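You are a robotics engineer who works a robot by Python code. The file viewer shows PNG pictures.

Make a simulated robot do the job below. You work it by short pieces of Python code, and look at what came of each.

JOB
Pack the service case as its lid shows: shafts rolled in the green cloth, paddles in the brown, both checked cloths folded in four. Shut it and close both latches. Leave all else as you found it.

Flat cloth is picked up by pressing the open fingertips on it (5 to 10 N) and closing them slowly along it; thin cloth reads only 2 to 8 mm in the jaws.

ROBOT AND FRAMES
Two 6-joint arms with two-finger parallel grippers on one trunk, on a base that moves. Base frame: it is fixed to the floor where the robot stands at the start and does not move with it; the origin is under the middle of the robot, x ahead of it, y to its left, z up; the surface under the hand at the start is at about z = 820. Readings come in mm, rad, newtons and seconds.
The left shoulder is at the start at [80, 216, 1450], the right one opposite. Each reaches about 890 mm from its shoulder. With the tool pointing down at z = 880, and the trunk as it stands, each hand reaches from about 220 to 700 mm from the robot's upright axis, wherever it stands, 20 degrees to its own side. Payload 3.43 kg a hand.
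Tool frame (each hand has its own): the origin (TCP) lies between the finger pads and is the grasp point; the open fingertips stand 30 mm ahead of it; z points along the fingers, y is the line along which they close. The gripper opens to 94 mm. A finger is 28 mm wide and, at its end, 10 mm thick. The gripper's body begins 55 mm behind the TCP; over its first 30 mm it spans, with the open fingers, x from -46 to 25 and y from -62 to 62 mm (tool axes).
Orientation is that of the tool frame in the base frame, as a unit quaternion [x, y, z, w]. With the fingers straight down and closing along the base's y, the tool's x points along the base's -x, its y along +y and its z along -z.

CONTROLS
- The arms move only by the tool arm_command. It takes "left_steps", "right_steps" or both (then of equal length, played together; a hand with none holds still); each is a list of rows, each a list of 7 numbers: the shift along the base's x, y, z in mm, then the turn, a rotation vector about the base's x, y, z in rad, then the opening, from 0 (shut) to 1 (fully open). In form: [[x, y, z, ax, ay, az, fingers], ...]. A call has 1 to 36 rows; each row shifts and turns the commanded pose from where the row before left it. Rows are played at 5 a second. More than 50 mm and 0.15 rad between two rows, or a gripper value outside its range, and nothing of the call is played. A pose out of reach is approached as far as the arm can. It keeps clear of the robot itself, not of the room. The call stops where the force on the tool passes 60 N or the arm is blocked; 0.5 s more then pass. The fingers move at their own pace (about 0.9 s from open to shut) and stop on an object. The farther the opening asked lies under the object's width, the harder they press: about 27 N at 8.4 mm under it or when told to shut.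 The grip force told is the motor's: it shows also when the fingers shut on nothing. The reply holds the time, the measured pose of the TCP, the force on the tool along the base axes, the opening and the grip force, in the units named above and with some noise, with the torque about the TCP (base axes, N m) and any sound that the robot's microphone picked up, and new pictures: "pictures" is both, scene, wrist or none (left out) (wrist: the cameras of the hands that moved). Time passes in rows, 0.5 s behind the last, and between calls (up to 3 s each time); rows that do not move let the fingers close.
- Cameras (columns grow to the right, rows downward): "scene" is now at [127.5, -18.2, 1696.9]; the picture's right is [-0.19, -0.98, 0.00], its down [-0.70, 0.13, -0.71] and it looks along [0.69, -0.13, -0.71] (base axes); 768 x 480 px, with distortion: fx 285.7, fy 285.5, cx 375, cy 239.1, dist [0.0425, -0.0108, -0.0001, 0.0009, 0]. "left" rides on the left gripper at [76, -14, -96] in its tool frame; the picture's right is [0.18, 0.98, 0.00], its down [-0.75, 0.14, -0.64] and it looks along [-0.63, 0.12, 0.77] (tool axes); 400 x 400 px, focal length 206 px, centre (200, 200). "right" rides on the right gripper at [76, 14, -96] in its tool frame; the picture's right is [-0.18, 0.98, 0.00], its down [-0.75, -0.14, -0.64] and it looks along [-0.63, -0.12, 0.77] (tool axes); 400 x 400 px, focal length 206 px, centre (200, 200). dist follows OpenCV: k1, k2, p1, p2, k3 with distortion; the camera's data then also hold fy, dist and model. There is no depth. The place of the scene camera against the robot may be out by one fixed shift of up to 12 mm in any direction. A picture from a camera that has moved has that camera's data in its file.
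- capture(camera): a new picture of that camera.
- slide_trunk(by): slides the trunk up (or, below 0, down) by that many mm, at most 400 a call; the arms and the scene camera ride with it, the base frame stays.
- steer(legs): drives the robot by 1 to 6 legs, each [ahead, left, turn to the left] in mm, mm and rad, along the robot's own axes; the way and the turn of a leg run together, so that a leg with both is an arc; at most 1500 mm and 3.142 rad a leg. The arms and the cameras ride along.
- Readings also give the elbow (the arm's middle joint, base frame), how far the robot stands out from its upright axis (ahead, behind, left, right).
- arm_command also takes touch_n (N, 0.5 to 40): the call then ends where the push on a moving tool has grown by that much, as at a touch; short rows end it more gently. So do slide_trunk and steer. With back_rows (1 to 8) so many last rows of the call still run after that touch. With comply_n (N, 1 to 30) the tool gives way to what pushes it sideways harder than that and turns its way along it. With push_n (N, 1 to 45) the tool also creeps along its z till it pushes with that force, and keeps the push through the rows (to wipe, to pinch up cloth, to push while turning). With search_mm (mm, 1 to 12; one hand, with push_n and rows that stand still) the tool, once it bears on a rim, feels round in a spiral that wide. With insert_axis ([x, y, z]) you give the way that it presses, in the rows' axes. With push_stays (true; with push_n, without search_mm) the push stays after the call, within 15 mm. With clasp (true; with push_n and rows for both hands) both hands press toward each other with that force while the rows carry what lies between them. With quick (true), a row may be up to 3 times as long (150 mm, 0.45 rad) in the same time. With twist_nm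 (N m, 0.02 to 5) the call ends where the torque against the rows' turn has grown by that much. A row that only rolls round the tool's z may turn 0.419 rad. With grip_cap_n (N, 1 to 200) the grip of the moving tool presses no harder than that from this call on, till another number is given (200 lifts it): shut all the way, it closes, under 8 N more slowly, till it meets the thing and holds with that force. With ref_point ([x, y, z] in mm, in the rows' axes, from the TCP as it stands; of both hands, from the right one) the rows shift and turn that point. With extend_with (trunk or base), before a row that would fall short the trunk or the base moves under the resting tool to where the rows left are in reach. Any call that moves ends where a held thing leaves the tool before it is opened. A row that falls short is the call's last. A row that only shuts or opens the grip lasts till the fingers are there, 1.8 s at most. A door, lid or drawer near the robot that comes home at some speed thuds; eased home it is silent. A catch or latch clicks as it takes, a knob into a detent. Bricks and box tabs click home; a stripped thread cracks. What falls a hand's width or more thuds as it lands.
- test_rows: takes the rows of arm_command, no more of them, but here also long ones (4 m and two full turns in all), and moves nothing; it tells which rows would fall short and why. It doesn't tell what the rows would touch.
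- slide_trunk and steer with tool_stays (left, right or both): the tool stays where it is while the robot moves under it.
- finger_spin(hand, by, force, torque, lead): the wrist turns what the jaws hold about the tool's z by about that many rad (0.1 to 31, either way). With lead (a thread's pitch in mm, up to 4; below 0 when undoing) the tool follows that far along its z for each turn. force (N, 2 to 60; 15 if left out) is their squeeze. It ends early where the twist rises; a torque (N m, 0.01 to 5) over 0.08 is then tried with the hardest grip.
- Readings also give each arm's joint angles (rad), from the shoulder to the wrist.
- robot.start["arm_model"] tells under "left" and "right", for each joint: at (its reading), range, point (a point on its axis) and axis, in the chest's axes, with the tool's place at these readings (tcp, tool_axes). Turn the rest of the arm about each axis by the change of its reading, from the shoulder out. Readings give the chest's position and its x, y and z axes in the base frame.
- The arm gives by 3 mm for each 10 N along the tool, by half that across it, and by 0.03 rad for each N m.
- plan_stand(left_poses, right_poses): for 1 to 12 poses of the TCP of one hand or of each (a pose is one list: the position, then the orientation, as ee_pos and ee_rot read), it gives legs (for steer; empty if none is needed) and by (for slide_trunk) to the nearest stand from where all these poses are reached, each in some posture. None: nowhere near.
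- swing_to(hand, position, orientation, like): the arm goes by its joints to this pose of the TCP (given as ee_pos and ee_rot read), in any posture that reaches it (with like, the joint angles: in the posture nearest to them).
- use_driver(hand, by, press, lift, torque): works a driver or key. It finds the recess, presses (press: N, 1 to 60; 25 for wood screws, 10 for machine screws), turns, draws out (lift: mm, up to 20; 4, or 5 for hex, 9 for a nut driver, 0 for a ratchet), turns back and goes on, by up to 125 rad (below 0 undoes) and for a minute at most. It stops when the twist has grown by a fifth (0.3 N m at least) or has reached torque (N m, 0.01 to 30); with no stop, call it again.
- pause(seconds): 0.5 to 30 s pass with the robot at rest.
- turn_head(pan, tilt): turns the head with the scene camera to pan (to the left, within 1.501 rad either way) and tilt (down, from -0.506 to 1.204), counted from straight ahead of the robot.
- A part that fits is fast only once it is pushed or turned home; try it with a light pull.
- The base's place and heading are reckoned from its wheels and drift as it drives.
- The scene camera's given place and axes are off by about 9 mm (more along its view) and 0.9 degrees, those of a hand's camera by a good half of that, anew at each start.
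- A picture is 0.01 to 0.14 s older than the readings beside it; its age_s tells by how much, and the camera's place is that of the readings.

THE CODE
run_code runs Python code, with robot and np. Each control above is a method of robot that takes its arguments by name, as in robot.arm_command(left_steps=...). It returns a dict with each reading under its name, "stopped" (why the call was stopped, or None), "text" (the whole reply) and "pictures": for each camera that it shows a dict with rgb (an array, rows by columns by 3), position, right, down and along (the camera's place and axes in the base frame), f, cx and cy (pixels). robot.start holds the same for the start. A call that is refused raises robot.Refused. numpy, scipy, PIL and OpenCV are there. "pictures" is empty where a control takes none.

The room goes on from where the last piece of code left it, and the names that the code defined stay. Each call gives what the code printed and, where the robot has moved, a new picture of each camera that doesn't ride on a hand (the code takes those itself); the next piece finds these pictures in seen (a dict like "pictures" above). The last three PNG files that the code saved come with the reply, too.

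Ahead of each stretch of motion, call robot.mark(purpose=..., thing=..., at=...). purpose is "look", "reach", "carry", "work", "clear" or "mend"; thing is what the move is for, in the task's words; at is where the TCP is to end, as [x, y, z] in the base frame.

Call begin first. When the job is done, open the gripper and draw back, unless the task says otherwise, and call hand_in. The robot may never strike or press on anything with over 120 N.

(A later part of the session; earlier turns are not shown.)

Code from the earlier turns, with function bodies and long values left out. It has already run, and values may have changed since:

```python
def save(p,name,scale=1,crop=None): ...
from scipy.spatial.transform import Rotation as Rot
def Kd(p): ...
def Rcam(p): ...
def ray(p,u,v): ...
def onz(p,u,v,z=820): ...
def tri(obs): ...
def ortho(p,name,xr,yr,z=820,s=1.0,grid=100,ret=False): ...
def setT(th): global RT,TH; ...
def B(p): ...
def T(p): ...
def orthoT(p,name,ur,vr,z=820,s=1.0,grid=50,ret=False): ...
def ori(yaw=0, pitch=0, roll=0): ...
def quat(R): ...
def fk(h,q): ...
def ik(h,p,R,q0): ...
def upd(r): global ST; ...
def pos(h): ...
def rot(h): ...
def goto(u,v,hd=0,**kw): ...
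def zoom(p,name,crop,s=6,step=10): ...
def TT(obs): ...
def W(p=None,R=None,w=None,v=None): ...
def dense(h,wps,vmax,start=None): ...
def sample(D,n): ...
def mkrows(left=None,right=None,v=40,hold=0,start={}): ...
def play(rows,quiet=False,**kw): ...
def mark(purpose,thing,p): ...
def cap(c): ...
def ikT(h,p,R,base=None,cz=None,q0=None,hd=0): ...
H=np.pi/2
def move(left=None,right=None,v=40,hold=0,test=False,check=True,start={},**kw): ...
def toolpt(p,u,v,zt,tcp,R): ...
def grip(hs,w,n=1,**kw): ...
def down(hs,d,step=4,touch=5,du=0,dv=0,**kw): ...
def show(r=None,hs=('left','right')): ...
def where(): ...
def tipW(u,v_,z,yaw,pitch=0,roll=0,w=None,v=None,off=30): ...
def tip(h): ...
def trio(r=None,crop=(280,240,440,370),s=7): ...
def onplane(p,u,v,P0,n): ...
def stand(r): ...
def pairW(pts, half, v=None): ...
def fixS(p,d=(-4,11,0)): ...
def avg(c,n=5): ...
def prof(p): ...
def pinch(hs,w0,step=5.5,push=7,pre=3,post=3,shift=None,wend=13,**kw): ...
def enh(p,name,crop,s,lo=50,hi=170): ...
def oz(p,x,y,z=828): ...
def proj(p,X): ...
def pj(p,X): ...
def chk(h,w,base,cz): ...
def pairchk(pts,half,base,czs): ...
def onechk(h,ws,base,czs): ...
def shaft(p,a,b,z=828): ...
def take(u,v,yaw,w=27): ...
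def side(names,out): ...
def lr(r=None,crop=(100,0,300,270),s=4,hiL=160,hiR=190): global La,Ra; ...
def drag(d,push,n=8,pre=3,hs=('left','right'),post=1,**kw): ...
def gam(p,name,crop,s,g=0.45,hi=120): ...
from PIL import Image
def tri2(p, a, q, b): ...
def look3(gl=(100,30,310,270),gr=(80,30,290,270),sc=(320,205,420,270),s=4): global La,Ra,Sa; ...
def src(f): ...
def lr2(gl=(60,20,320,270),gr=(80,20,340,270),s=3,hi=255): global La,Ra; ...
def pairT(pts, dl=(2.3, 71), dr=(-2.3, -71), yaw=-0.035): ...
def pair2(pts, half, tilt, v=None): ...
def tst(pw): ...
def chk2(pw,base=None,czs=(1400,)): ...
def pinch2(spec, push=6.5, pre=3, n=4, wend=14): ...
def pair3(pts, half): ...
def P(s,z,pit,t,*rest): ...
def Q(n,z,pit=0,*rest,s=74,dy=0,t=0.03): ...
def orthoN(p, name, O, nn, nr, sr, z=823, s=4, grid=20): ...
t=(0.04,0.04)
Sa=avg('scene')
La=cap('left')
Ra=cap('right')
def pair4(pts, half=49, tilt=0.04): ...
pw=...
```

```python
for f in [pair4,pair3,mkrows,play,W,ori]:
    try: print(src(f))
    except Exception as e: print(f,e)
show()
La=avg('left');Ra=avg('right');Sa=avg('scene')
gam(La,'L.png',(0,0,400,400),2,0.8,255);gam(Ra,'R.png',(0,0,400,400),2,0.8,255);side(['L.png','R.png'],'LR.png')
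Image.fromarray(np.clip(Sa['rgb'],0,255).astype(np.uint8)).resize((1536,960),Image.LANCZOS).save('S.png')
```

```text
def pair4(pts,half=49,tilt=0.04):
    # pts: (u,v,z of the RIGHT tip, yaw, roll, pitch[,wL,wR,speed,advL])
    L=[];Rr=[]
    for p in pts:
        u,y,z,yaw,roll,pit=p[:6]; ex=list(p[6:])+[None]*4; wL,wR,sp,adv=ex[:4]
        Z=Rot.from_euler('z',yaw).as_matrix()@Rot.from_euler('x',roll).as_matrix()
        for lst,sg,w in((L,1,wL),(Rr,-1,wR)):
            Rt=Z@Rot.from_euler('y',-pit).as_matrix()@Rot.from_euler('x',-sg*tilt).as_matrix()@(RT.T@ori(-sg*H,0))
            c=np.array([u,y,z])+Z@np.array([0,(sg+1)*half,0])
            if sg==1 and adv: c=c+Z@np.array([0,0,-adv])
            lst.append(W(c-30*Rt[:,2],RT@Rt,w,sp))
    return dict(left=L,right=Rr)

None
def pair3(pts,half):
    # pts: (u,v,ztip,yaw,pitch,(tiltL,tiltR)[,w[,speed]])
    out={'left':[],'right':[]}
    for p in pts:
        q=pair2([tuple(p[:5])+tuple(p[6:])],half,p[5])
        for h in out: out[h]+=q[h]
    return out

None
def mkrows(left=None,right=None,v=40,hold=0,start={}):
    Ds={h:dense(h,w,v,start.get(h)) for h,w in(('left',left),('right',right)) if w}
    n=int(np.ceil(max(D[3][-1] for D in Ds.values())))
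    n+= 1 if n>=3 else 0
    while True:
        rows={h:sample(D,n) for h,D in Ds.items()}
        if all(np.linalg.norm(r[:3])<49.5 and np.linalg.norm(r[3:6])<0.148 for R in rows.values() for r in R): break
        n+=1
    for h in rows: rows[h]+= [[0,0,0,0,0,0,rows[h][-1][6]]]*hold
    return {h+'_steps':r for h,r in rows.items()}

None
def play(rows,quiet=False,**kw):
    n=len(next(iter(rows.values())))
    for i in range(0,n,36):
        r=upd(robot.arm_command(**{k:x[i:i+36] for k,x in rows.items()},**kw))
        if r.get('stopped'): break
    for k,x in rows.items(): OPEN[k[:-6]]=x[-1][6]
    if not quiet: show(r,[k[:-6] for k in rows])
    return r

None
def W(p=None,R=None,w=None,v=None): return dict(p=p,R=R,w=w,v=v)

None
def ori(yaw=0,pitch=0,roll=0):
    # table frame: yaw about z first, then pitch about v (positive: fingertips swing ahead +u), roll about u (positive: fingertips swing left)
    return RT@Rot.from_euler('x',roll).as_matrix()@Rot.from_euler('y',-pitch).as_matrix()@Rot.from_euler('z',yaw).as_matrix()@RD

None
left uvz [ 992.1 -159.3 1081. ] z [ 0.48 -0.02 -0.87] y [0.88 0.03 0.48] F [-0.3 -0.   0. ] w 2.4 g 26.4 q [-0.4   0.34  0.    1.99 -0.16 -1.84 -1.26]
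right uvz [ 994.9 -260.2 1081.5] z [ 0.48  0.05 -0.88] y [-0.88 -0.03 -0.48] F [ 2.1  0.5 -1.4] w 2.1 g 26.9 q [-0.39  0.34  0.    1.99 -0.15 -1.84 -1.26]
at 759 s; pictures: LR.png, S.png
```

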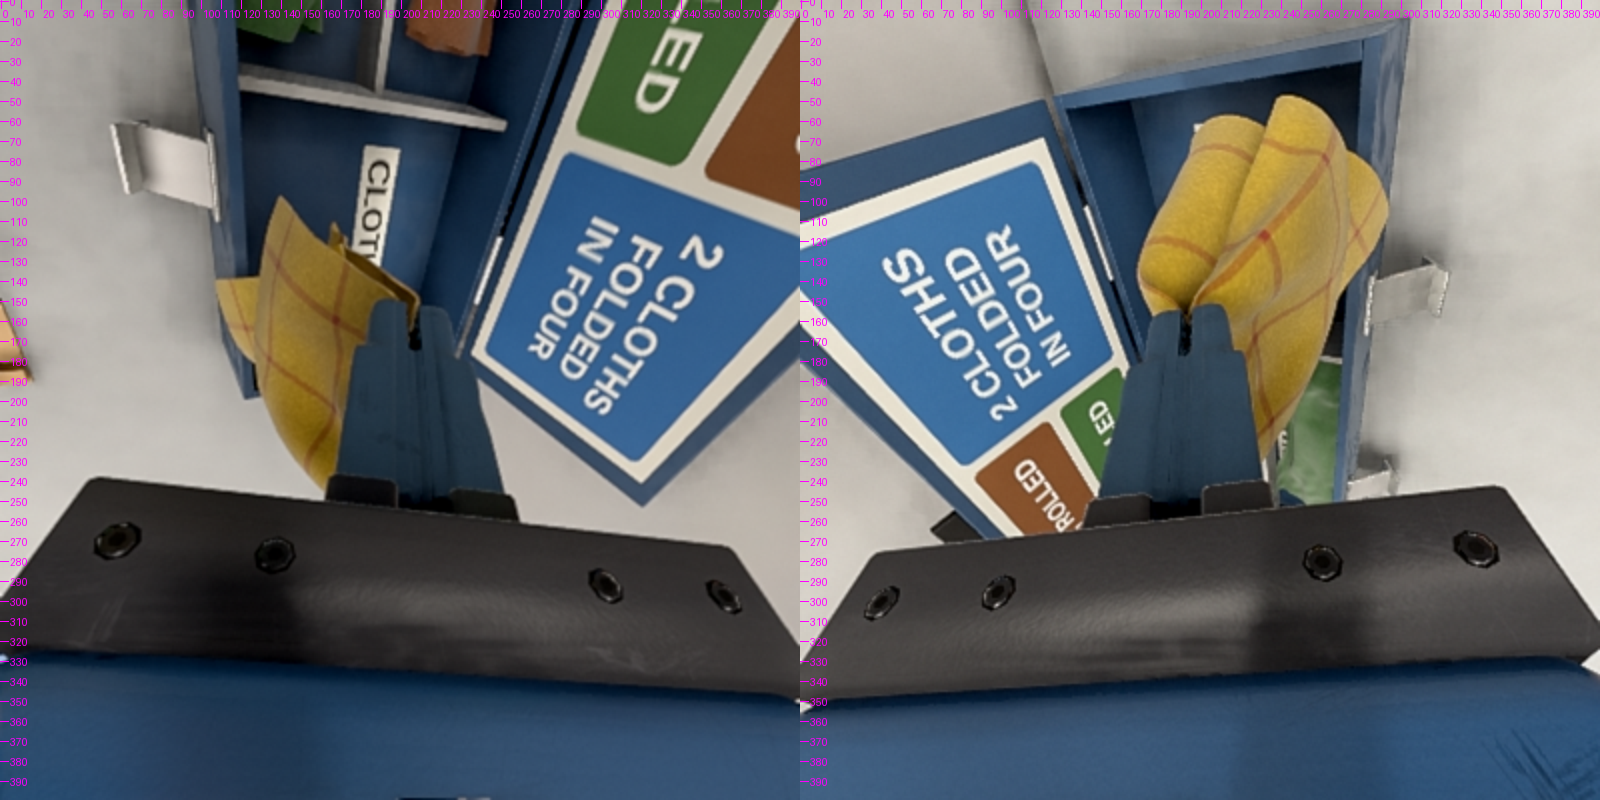

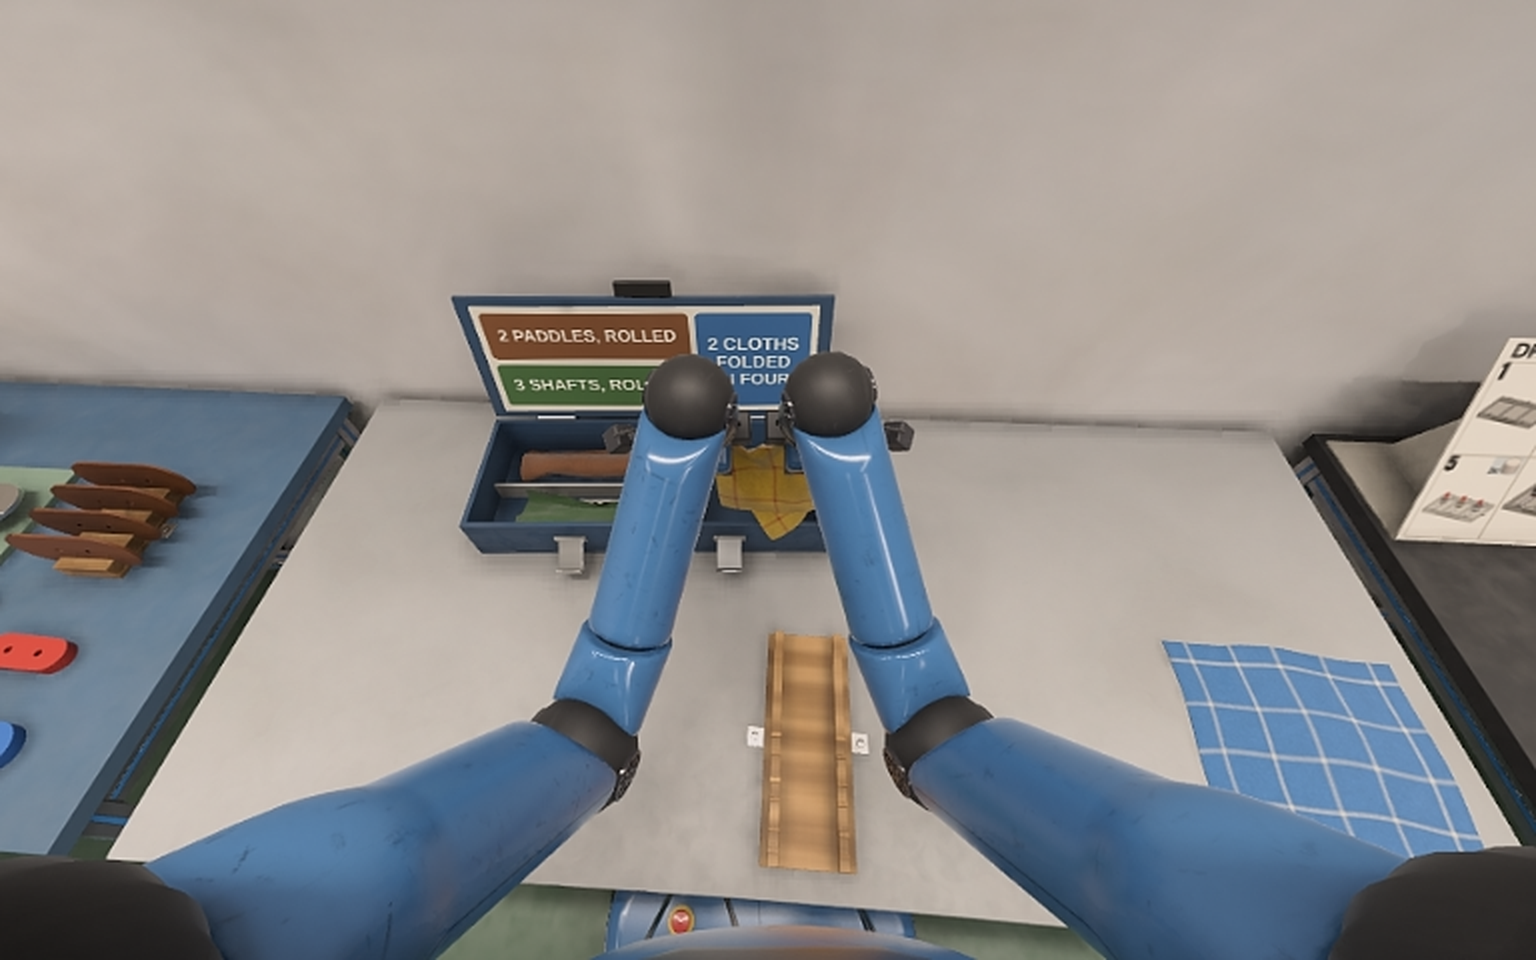

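```python
Sa=avg('scene',8)
enh(Sa,'S.png',(340,200,430,285),10,10,200)
gam(La,'L.png',(90,80,250,260),5,0.8,255);gam(Ra,'R.png',(150,30,310,250),4,0.8,255);side(['L.png','R.png'],'LR.png')
print(src(side)); print(src(dense)); print(src(sample))
```

```text
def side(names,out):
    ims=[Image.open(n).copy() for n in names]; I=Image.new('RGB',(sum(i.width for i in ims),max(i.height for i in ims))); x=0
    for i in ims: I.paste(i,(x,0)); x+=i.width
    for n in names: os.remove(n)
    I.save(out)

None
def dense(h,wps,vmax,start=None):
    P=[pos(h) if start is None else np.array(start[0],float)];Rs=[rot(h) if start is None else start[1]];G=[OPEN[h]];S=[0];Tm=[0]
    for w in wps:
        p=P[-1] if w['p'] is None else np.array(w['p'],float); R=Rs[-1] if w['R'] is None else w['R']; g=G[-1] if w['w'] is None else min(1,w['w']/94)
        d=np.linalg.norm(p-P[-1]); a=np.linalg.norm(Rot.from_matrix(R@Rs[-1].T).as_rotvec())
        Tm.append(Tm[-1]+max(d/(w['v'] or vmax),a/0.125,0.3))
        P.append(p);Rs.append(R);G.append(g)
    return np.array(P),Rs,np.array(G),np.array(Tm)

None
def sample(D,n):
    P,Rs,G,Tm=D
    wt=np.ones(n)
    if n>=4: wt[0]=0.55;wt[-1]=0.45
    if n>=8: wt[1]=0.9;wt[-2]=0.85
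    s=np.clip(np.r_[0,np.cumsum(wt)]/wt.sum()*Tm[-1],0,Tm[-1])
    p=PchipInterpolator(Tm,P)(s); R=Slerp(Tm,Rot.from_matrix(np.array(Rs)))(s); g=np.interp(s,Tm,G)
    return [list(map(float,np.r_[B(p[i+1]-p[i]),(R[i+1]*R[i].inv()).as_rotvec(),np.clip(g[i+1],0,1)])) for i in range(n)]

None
at 759 s; pictures: S.png, LR.png
```

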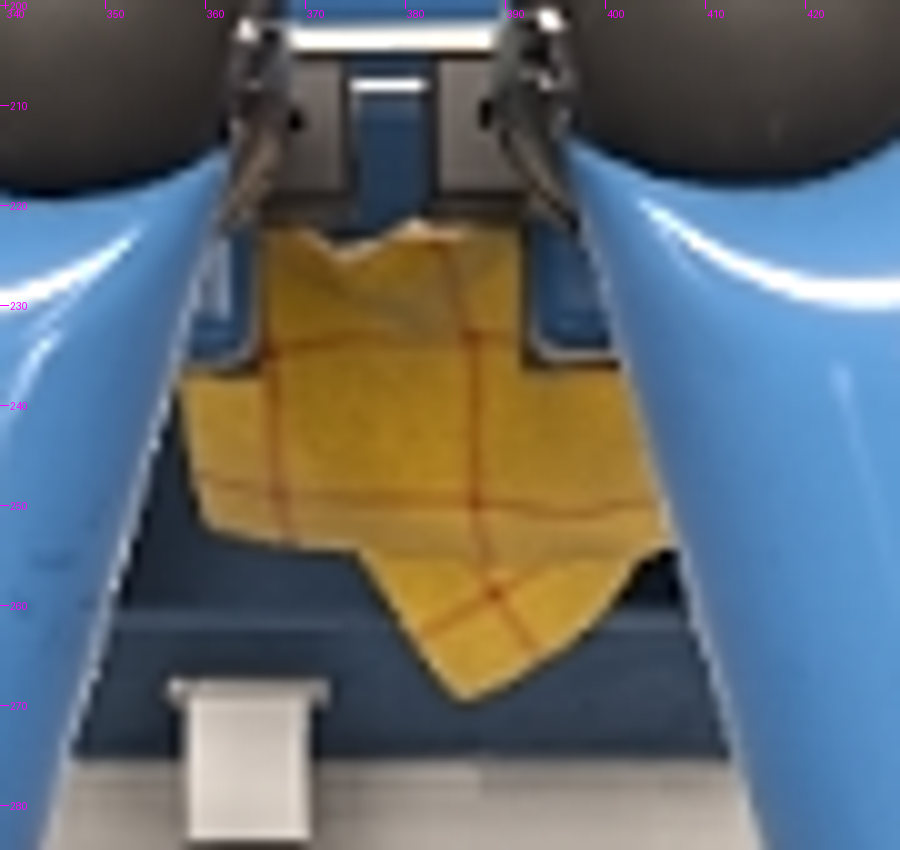

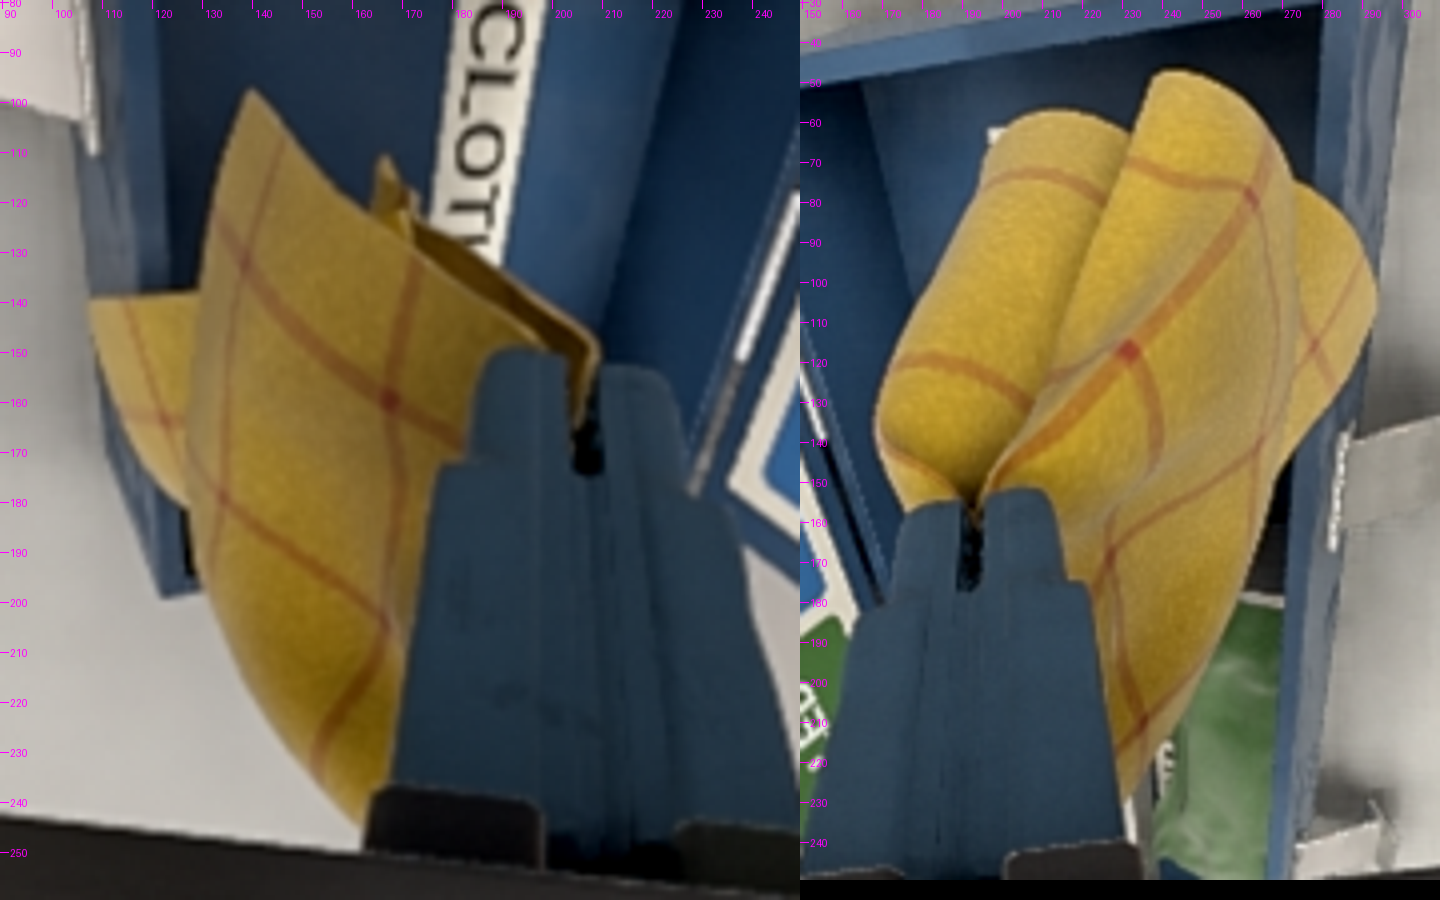

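```python
pw=pair4([(1040,-245,1060,0.035,-0.375,0.42),(1070,-232,1045,0.035,-0.75,0.05)])
print(tst(pw))
for h in pw: print(h,[np.round(w['p']) for w in pw[h]])
mark('mend','checked cloths',pw['right'][-1]['p'])
r=move(**pw,v=25,touch_n=10)
La=avg('left');Ra=avg('right');Sa=avg('scene')
gam(La,'L.png',(0,0,400,300),2,0.8,255);gam(Ra,'R.png',(0,0,400,300),2,0.8,255);side(['L.png','R.png'],'LR.png')
enh(Sa,'S.png',(320,190,440,290),8,10,200)
```

```text
every row is in reach
left [array([1024., -143., 1049.]), array([1065., -139.,  999.])]
right [array([1027., -237., 1086.]), array([1068., -213., 1068.])]
left uvz [1065.3 -141.6  999.6] z [ 0.08 -0.71 -0.7 ] y [1.   0.07 0.04] F [2.  1.4 0.9] w 2.4 g 26.8 q [-0.    0.56  0.    1.23  0.79 -1.66 -1.41]
right uvz [1067.7 -215.4 1067.7] z [ 0.07 -0.65 -0.76] y [-1.   -0.07 -0.04] F [ 0.5 -0.7 -0.1] w 2.1 g 27.1 q [-0.56  0.97  0.    0.7  -0.67 -1.96 -1.2 ]
at 765 s; pictures: scene, LR.png, S.png
```

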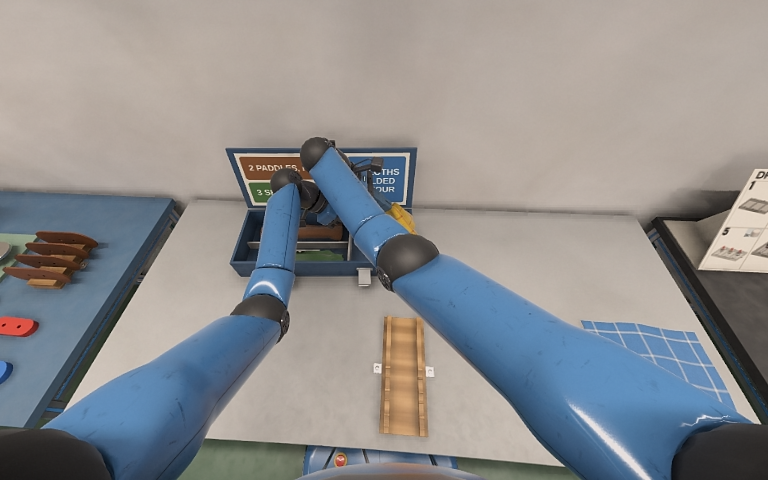

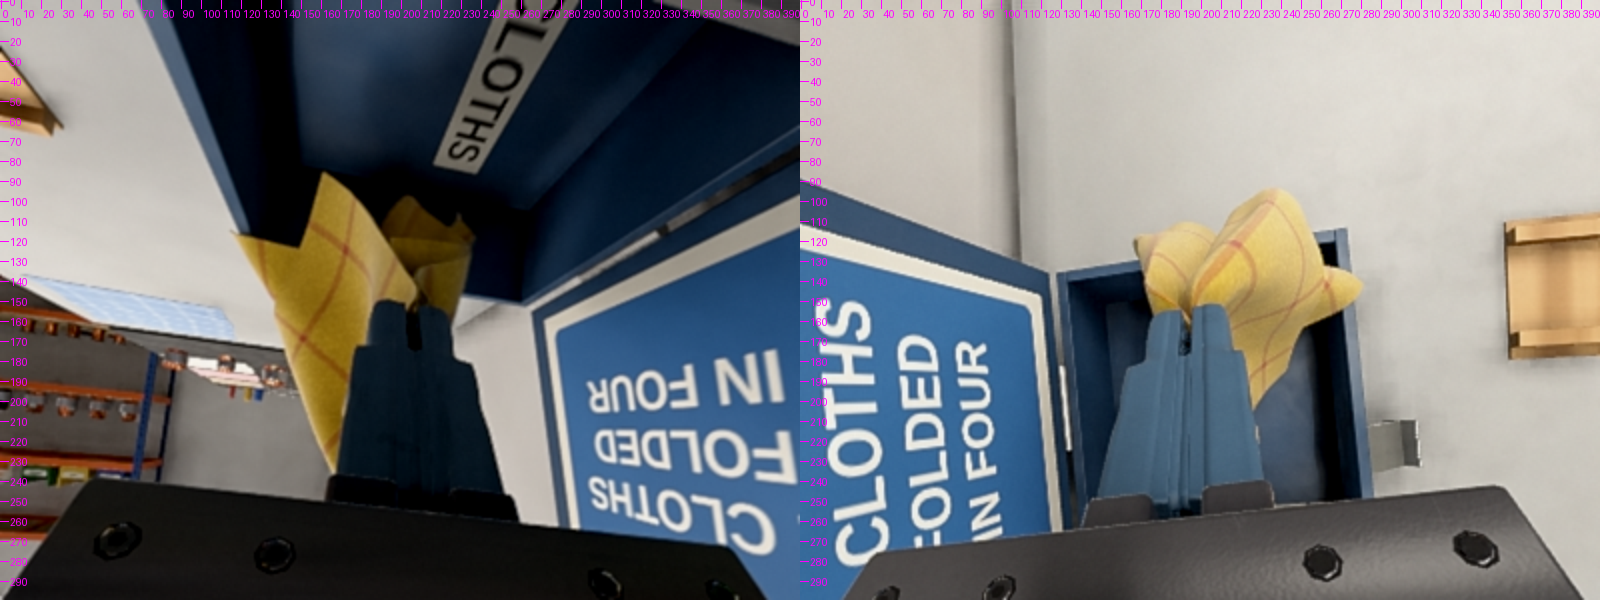

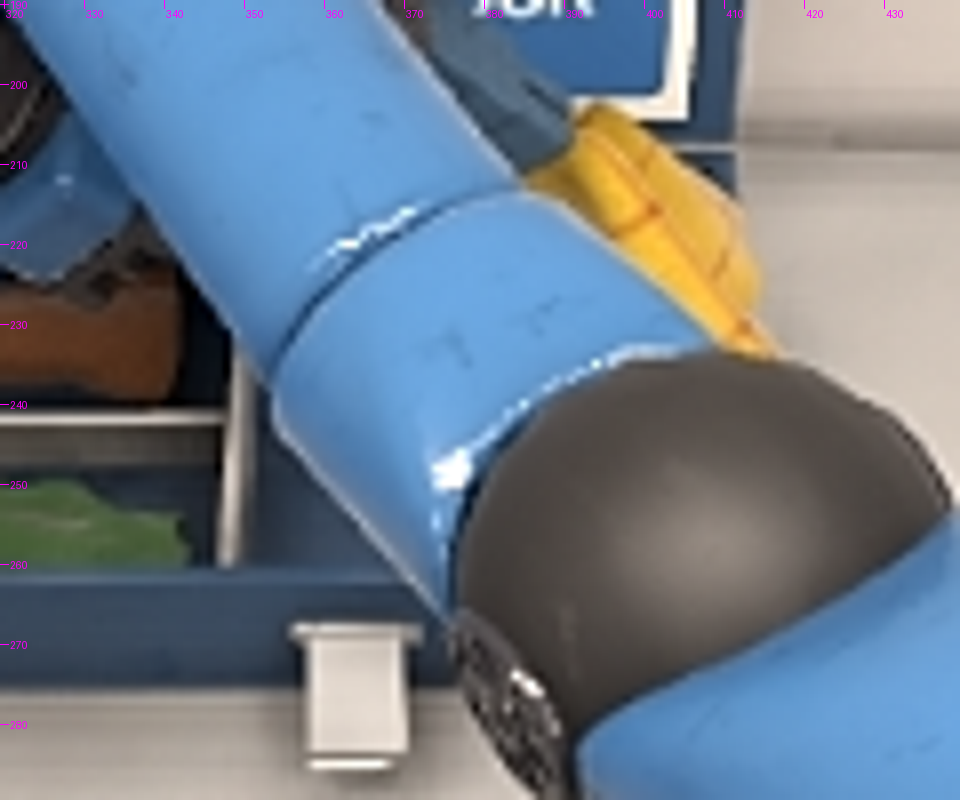

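```python
La=avg('left',8);Ra=avg('right',8)
gam(La,'L.png',(105,70,255,250),6,0.5,200);gam(Ra,'R.png',(150,80,300,230),6,0.9,255);side(['L.png','R.png'],'LR.png')
```

```text
at 765 s; pictures: LR.png
```

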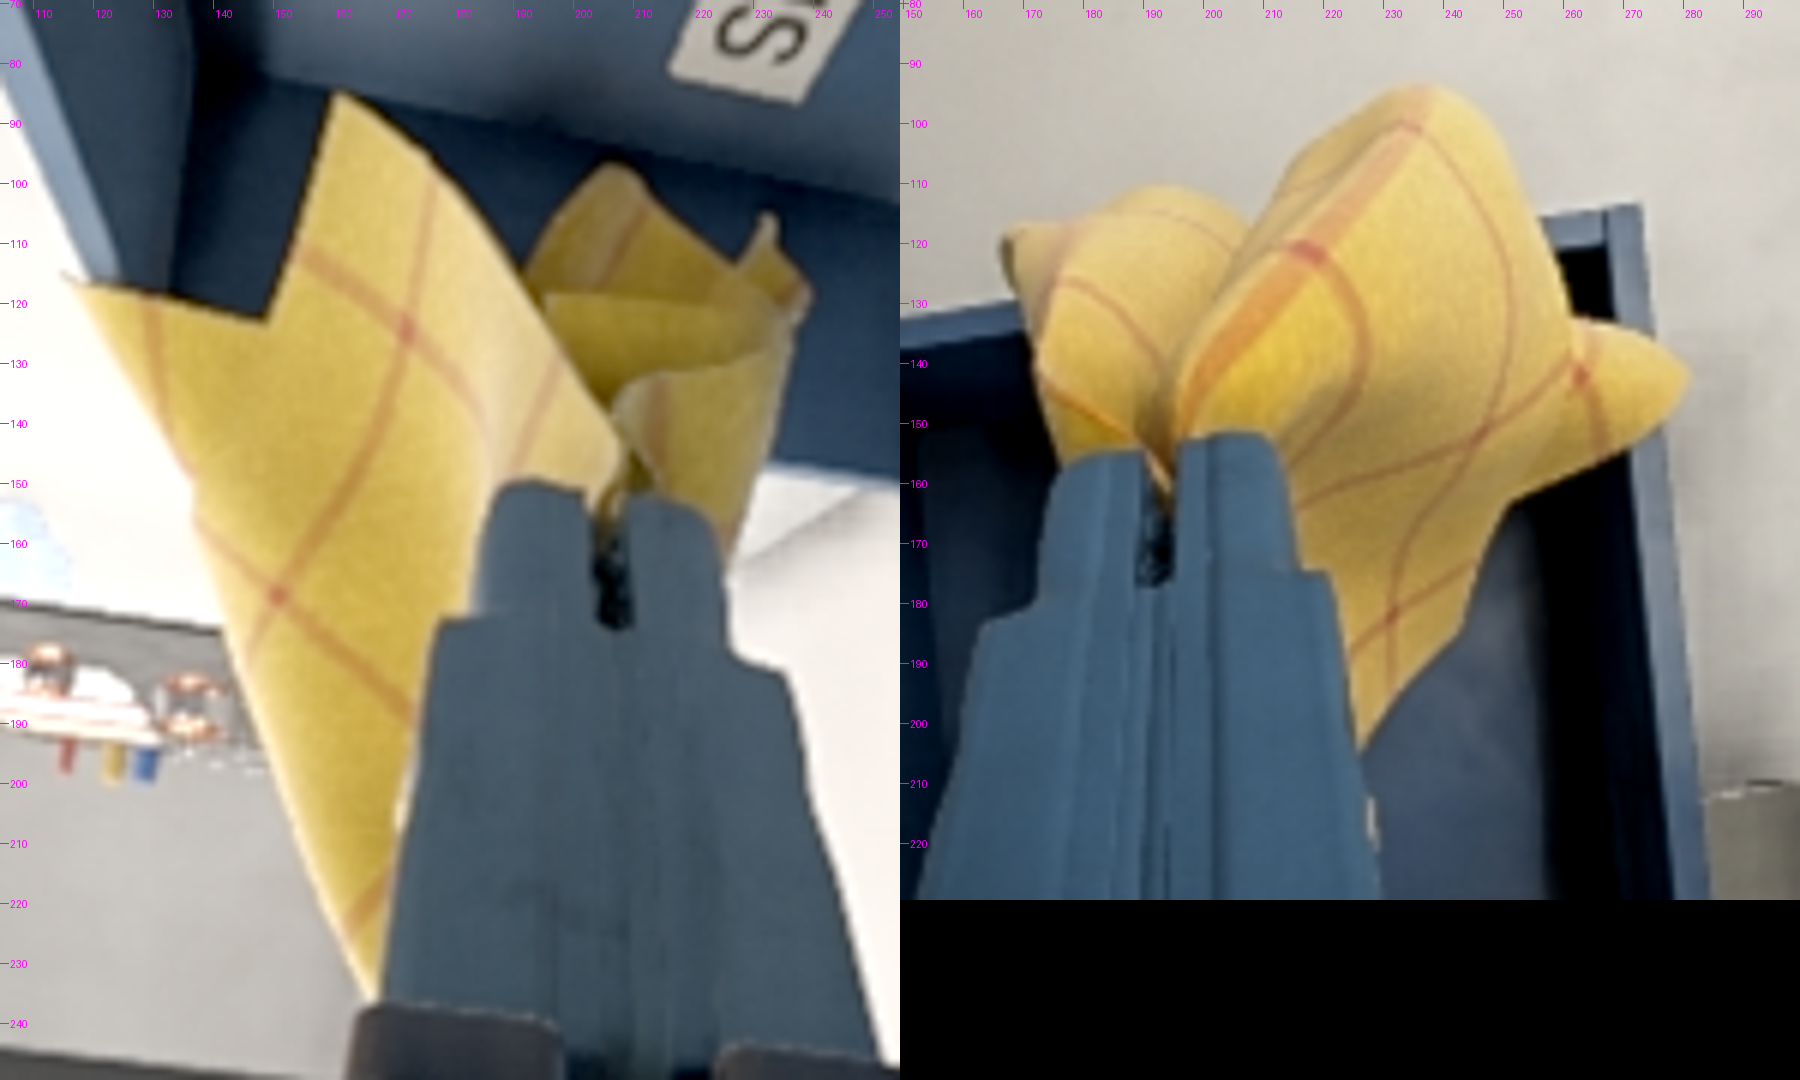

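```python
def rayT(p,x,y):
    d=np.array(p['along'])+(x-p['cx'])/p['f']*np.array(p['right'])+(y-p['cy'])/p['f']*np.array(p['down']); d/=np.linalg.norm(d)
    return T(np.array(p['position'])),T(d)
C=np.array([1070,-248,1058.])
for nm,xy in dict(A=(160,85),B=(115,115),Cc=(206,97),D=(232,105),E=(149,123),F=(195,119),G=(238,118)).items():
    o,d=rayT(La,*xy); 
    for Rr in (200,140):
        b=d@(o-C); c=(o-C)@(o-C)-Rr**2; disc=b*b-c
        if disc>0: print(nm,Rr,[np.round(o+d*(-b+s*np.sqrt(disc))) for s in(-1,1)])
        else: print(nm,Rr,'closest',np.round(o-d*b),np.round(np.linalg.norm(o-d*b-C)))
for nm,xy in dict(a=(281,141),b=(236,94),c=(195,110),d=(167,118),e=(250,163),f=(243,185)).items():
    o,d=rayT(Ra,*xy); 
    for Rr in (200,140):
        b=d@(o-C); c=(o-C)@(o-C)-Rr**2; disc=b*b-c
        if disc>0: print(nm,Rr,[np.round(o+d*(-b+s*np.sqrt(disc))) for s in(1,)])
```

```text
A 200 [array([1039.,  -65.,  984.]), array([1028., -256.,  863.])]
A 140 closest [1034. -160.  923.] 165.0
B 200 [array([1032.,  -63.,  993.]), array([ 974., -297.,  890.])]
B 140 closest [1003. -180.  942.] 151.0
Cc 200 [array([1049.,  -63.,  986.]), array([1086., -265.,  859.])]
Cc 140 closest [1067. -164.  923.] 159.0
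D 200 [array([1055.,  -62.,  987.]), array([1120., -262.,  865.])]
D 140 closest [1087. -162.  926.] 159.0
E 200 [array([1038.,  -61.,  995.]), array([1015., -323.,  881.])]
E 140 [array([1028., -181.,  943.]), array([1026., -204.,  933.])]
F 200 [array([1047.,  -60.,  992.]), array([1080., -311.,  868.])]
F 140 closest [1064. -185.  930.] 142.0
G 200 [array([1056.,  -60.,  990.]), array([1135., -279.,  871.])]
G 140 closest [1096. -169.  931.] 152.0
a 200 [array([ 976., -288.,  886.])]
a 140 [array([ 990., -273.,  946.])]
b 200 [array([1034., -359.,  896.])]
b 140 [array([1037., -332.,  951.])]
c 200 [array([1095., -349.,  887.])]
c 140 [array([1087., -324.,  942.])]
d 200 [array([1137., -340.,  894.])]
d 140 [array([1121., -317.,  947.])]
e 200 [array([1019., -265.,  865.])]
e 140 [array([1024., -255.,  926.])]
f 200 [array([1032., -233.,  862.])]
f 140 [array([1035., -229.,  924.])]
at 765 s; pictures: none, as the robot has not moved
```

```python
def fan(uR,vR,zR,yaw,rollR,rollL,pit,wL=None,wR=None,sp=None,adv=0,half=49,tilt=0.04):
    a=pair4([(uR,vR,zR,yaw,rollR,pit,wL,wR,sp,adv)],half,tilt); b=pair4([(uR,vR,zR,yaw,rollL,pit,wL,wR,sp,adv)],half,tilt)
    return dict(left=b['left'],right=a['right'])
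def cat(*ps): return {h:sum([p[h] for p in ps],[]) for h in('left','right')}
for rl in(-1.05,-1.2):
  for zR in(1045,1060):
    pw=cat(fan(1070,-232,zR,0.035,-0.75,rl,0.05))
    print(rl,zR,tst(pw),np.round(pw['left'][0]['p']))
    R=RT.T@pw['left'][0]['R']; print(' cam',np.round(pw['left'][0]['p']+R@np.array([76,-14,-96])))
```

```text
-1.05 1045 every row is in reach [1066. -157.  974.]
 cam [1043.  -38.  950.]
-1.05 1060 every row is in reach [1066. -157.  989.]
 cam [1043.  -38.  965.]
-1.2 1045 every row is in reach [1066. -168.  963.]
 cam [1044.  -54.  922.]
-1.2 1060 every row is in reach [1066. -168.  978.]
 cam [1044.  -54.  937.]
at 765 s; pictures: scene
```

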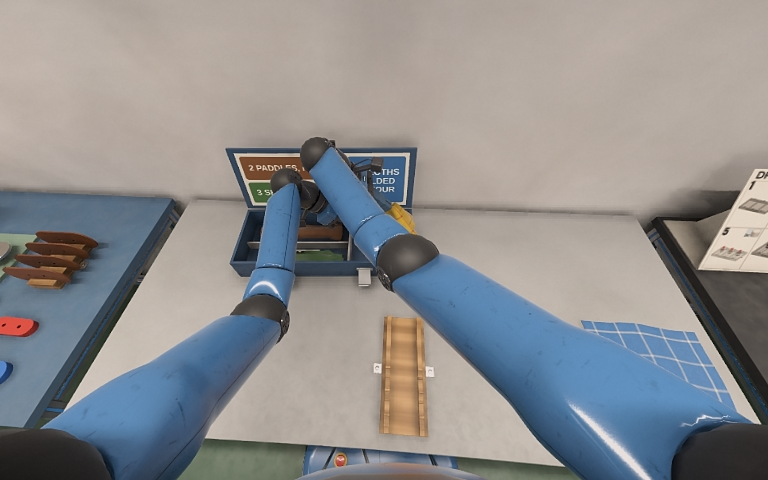

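```python
pw=cat(fan(1070,-232,1062,0.035,-0.75,-0.98,0.05,0,0),fan(1070,-232,1068,0.035,-0.75,-1.05,0.05,36,0),fan(1070,-232,1070,0.035,-0.75,-1.2,0.05,50,0))
print(tst(pw))
mark('mend','checked cloths',pw['left'][-1]['p'])
r=move(**pw,v=10,touch_n=8,hold=2)
La=avg('left',8);Ra=avg('right',8)
gam(La,'L.png',(90,50,310,260),4,0.5,200);gam(Ra,'R.png',(120,60,320,260),4,0.9,255);side(['L.png','R.png'],'LR.png')
```

```text
every row is in reach
left uvz [1067.  -168.2  988.4] z [ 0.08 -0.94 -0.33] y [1.   0.07 0.02] F [-3.  -1.1 -0.2] w 50.4 g 0.1 q [ 0.03  0.58  0.    0.92  1.24 -1.53 -1.66]
right uvz [1068.4 -212.3 1092.7] z [ 0.07 -0.65 -0.75] y [-1.   -0.07 -0.04] F [-0.9 -1.  -0.2] w 2.1 g 27.2 q [-0.57  0.99  0.    0.74 -0.7  -2.01 -1.24]
at 768 s; pictures: scene, LR.png
```

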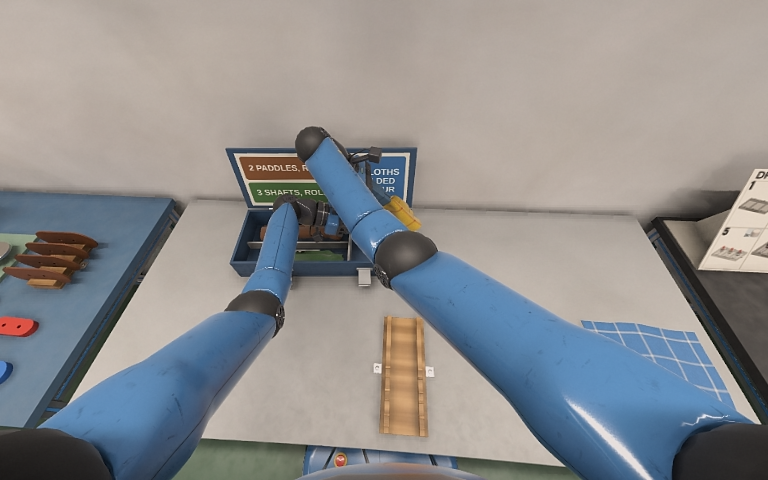

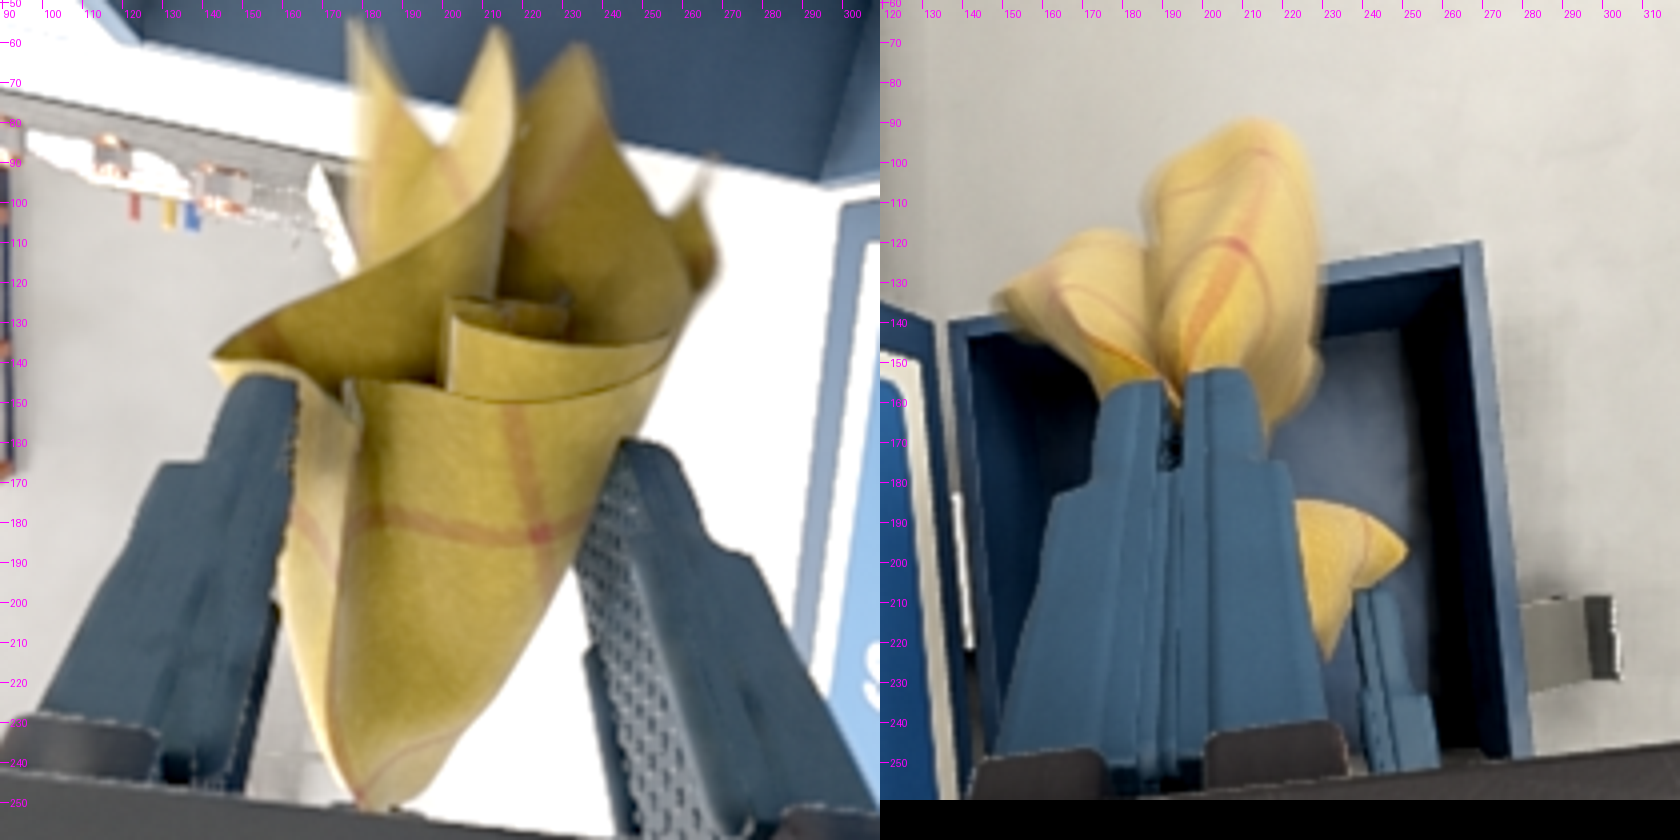

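```python
La=avg('left',8);Ra=avg('right',8)
gam(La,'L.png',(125,40,295,270),5,0.6,200);gam(Ra,'R.png',(130,70,290,260),5,0.9,255);side(['L.png','R.png'],'LR.png')
gam(La,'L2.png',(160,90,280,170),12,0.6,150)
```

```text
at 768 s; pictures: LR.png, L2.png
```

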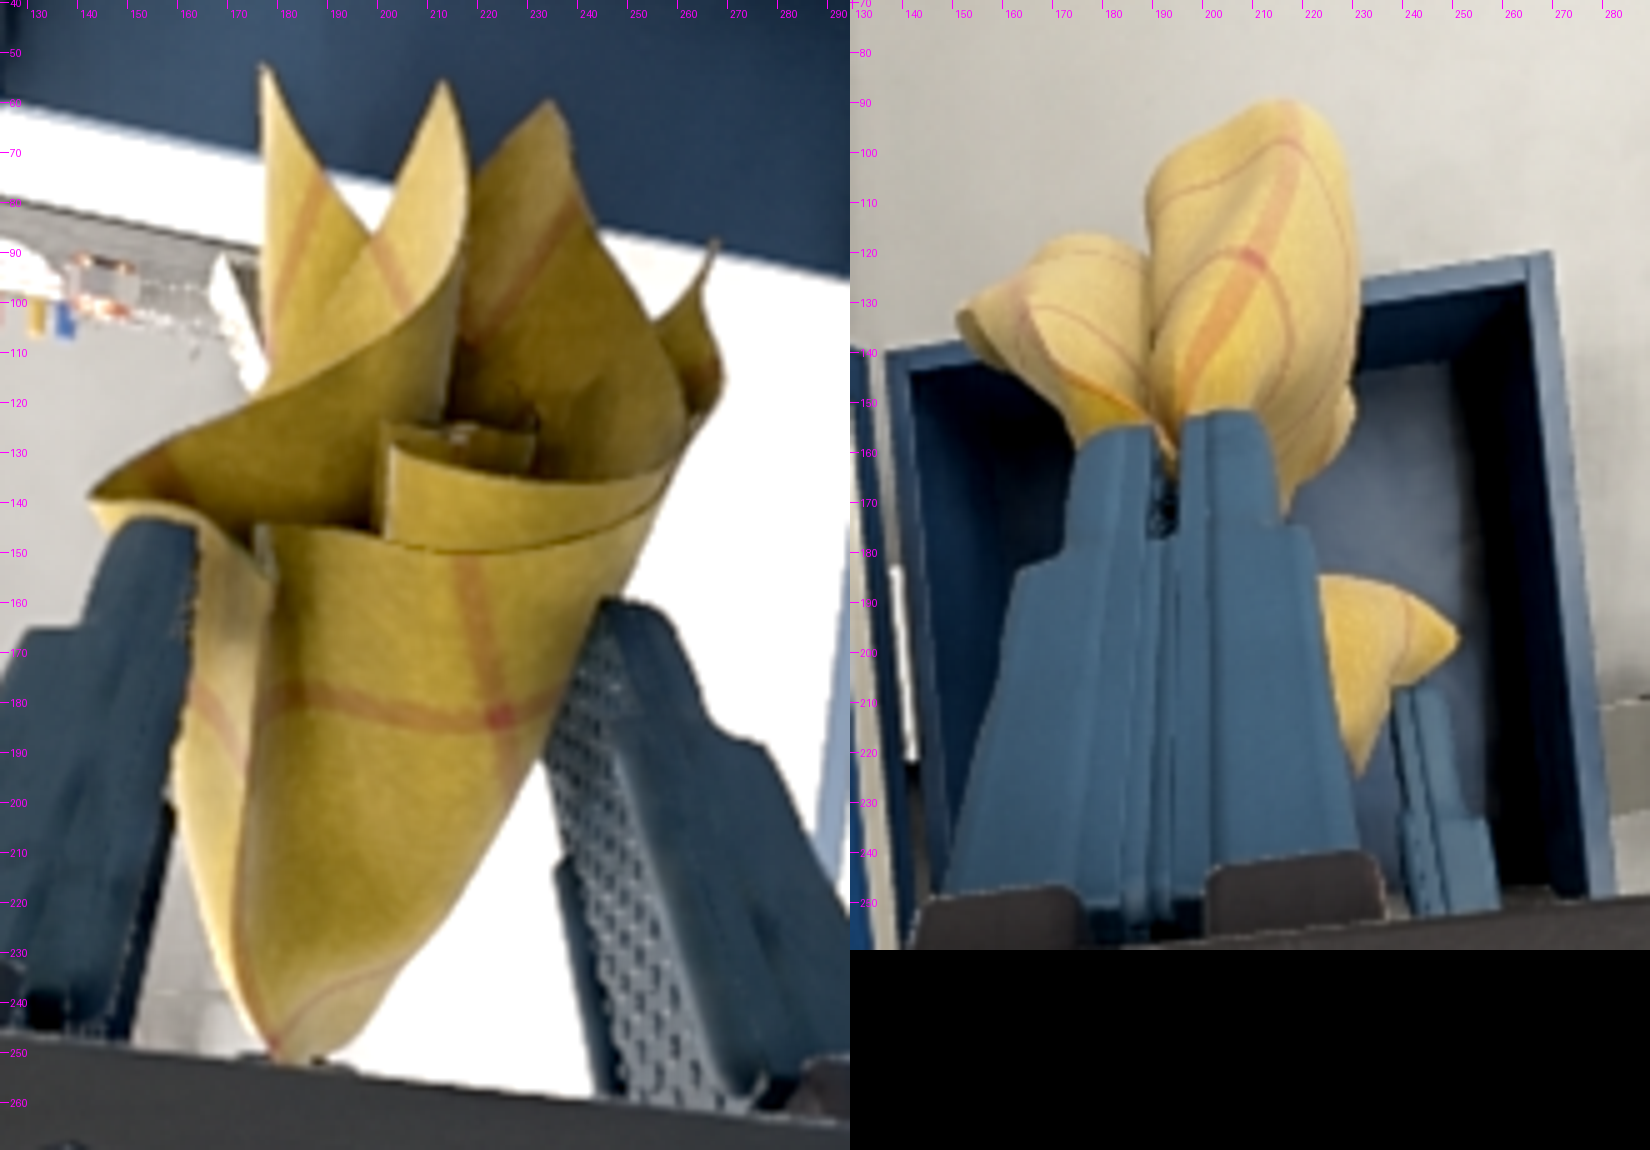

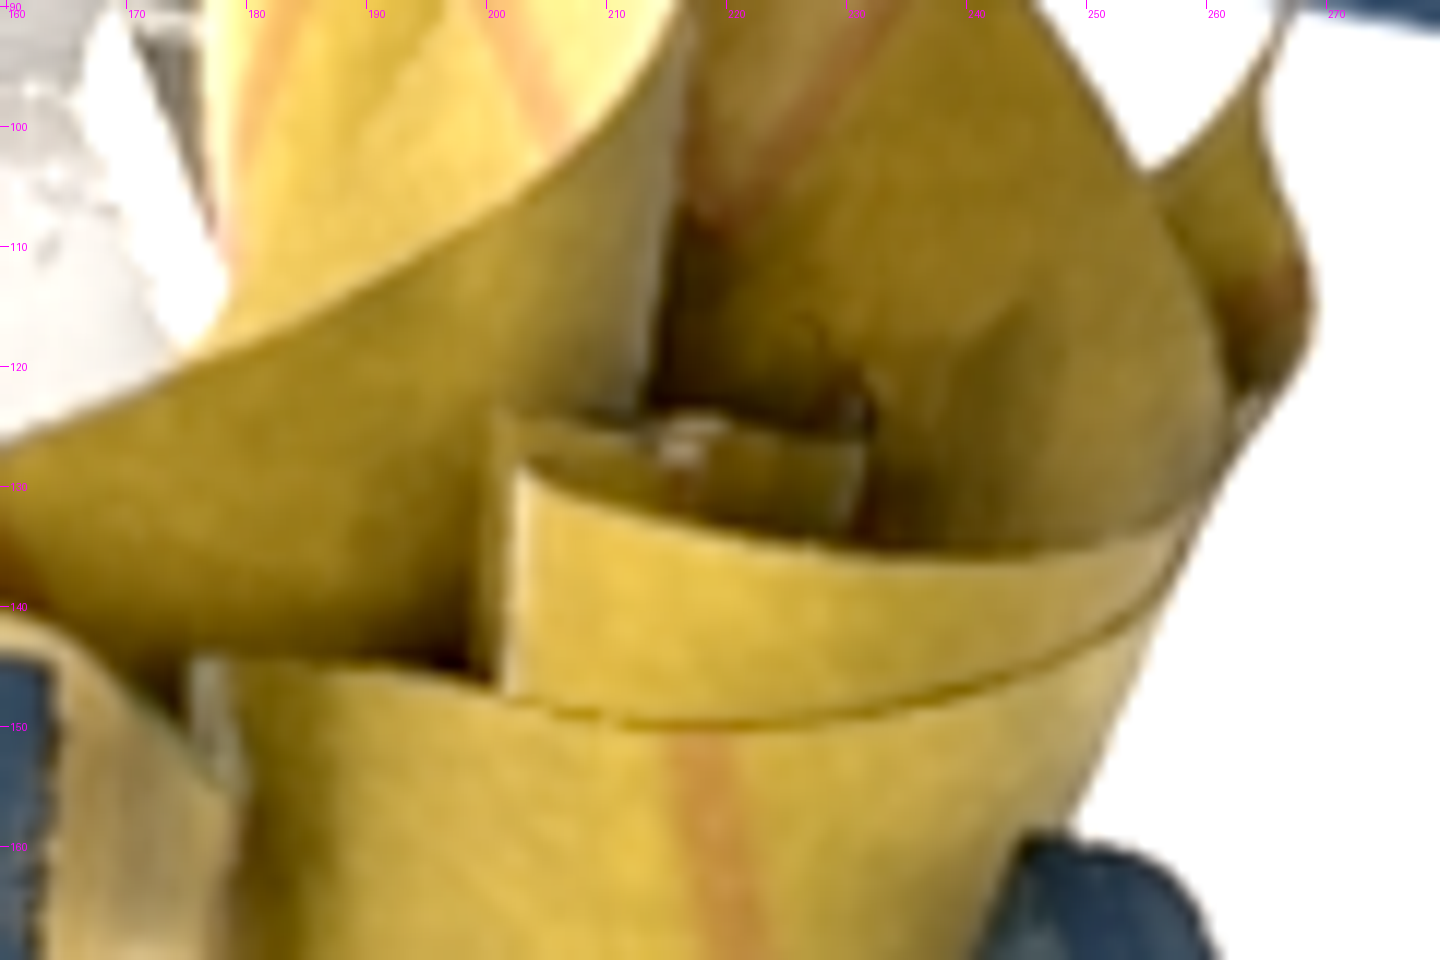

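```python
p0=np.array(pos('left'));R0=rot('left')
mark('mend','checked cloths',p0+[3,-56,-6])
r=move(left=[W(p0+[0,-3,0],R0,88,2),W(p0+[2,-56,-6],R0,88,15),W(p0+[2,-56,-6],R0,88,15)],touch_n=8)
La=avg('left',6)
gam(La,'L1.png',(100,20,330,270),4,0.6,200)
```

```text
left uvz [1068.3 -223.   982.5] z [ 0.08 -0.94 -0.32] y [1.   0.08 0.02] F [3.3 0.3 0.4] w 88.2 g 0.1 q [-0.07  0.59  0.    0.88  1.25 -1.43 -1.66]
at 772 s; pictures: scene, L1.png
```

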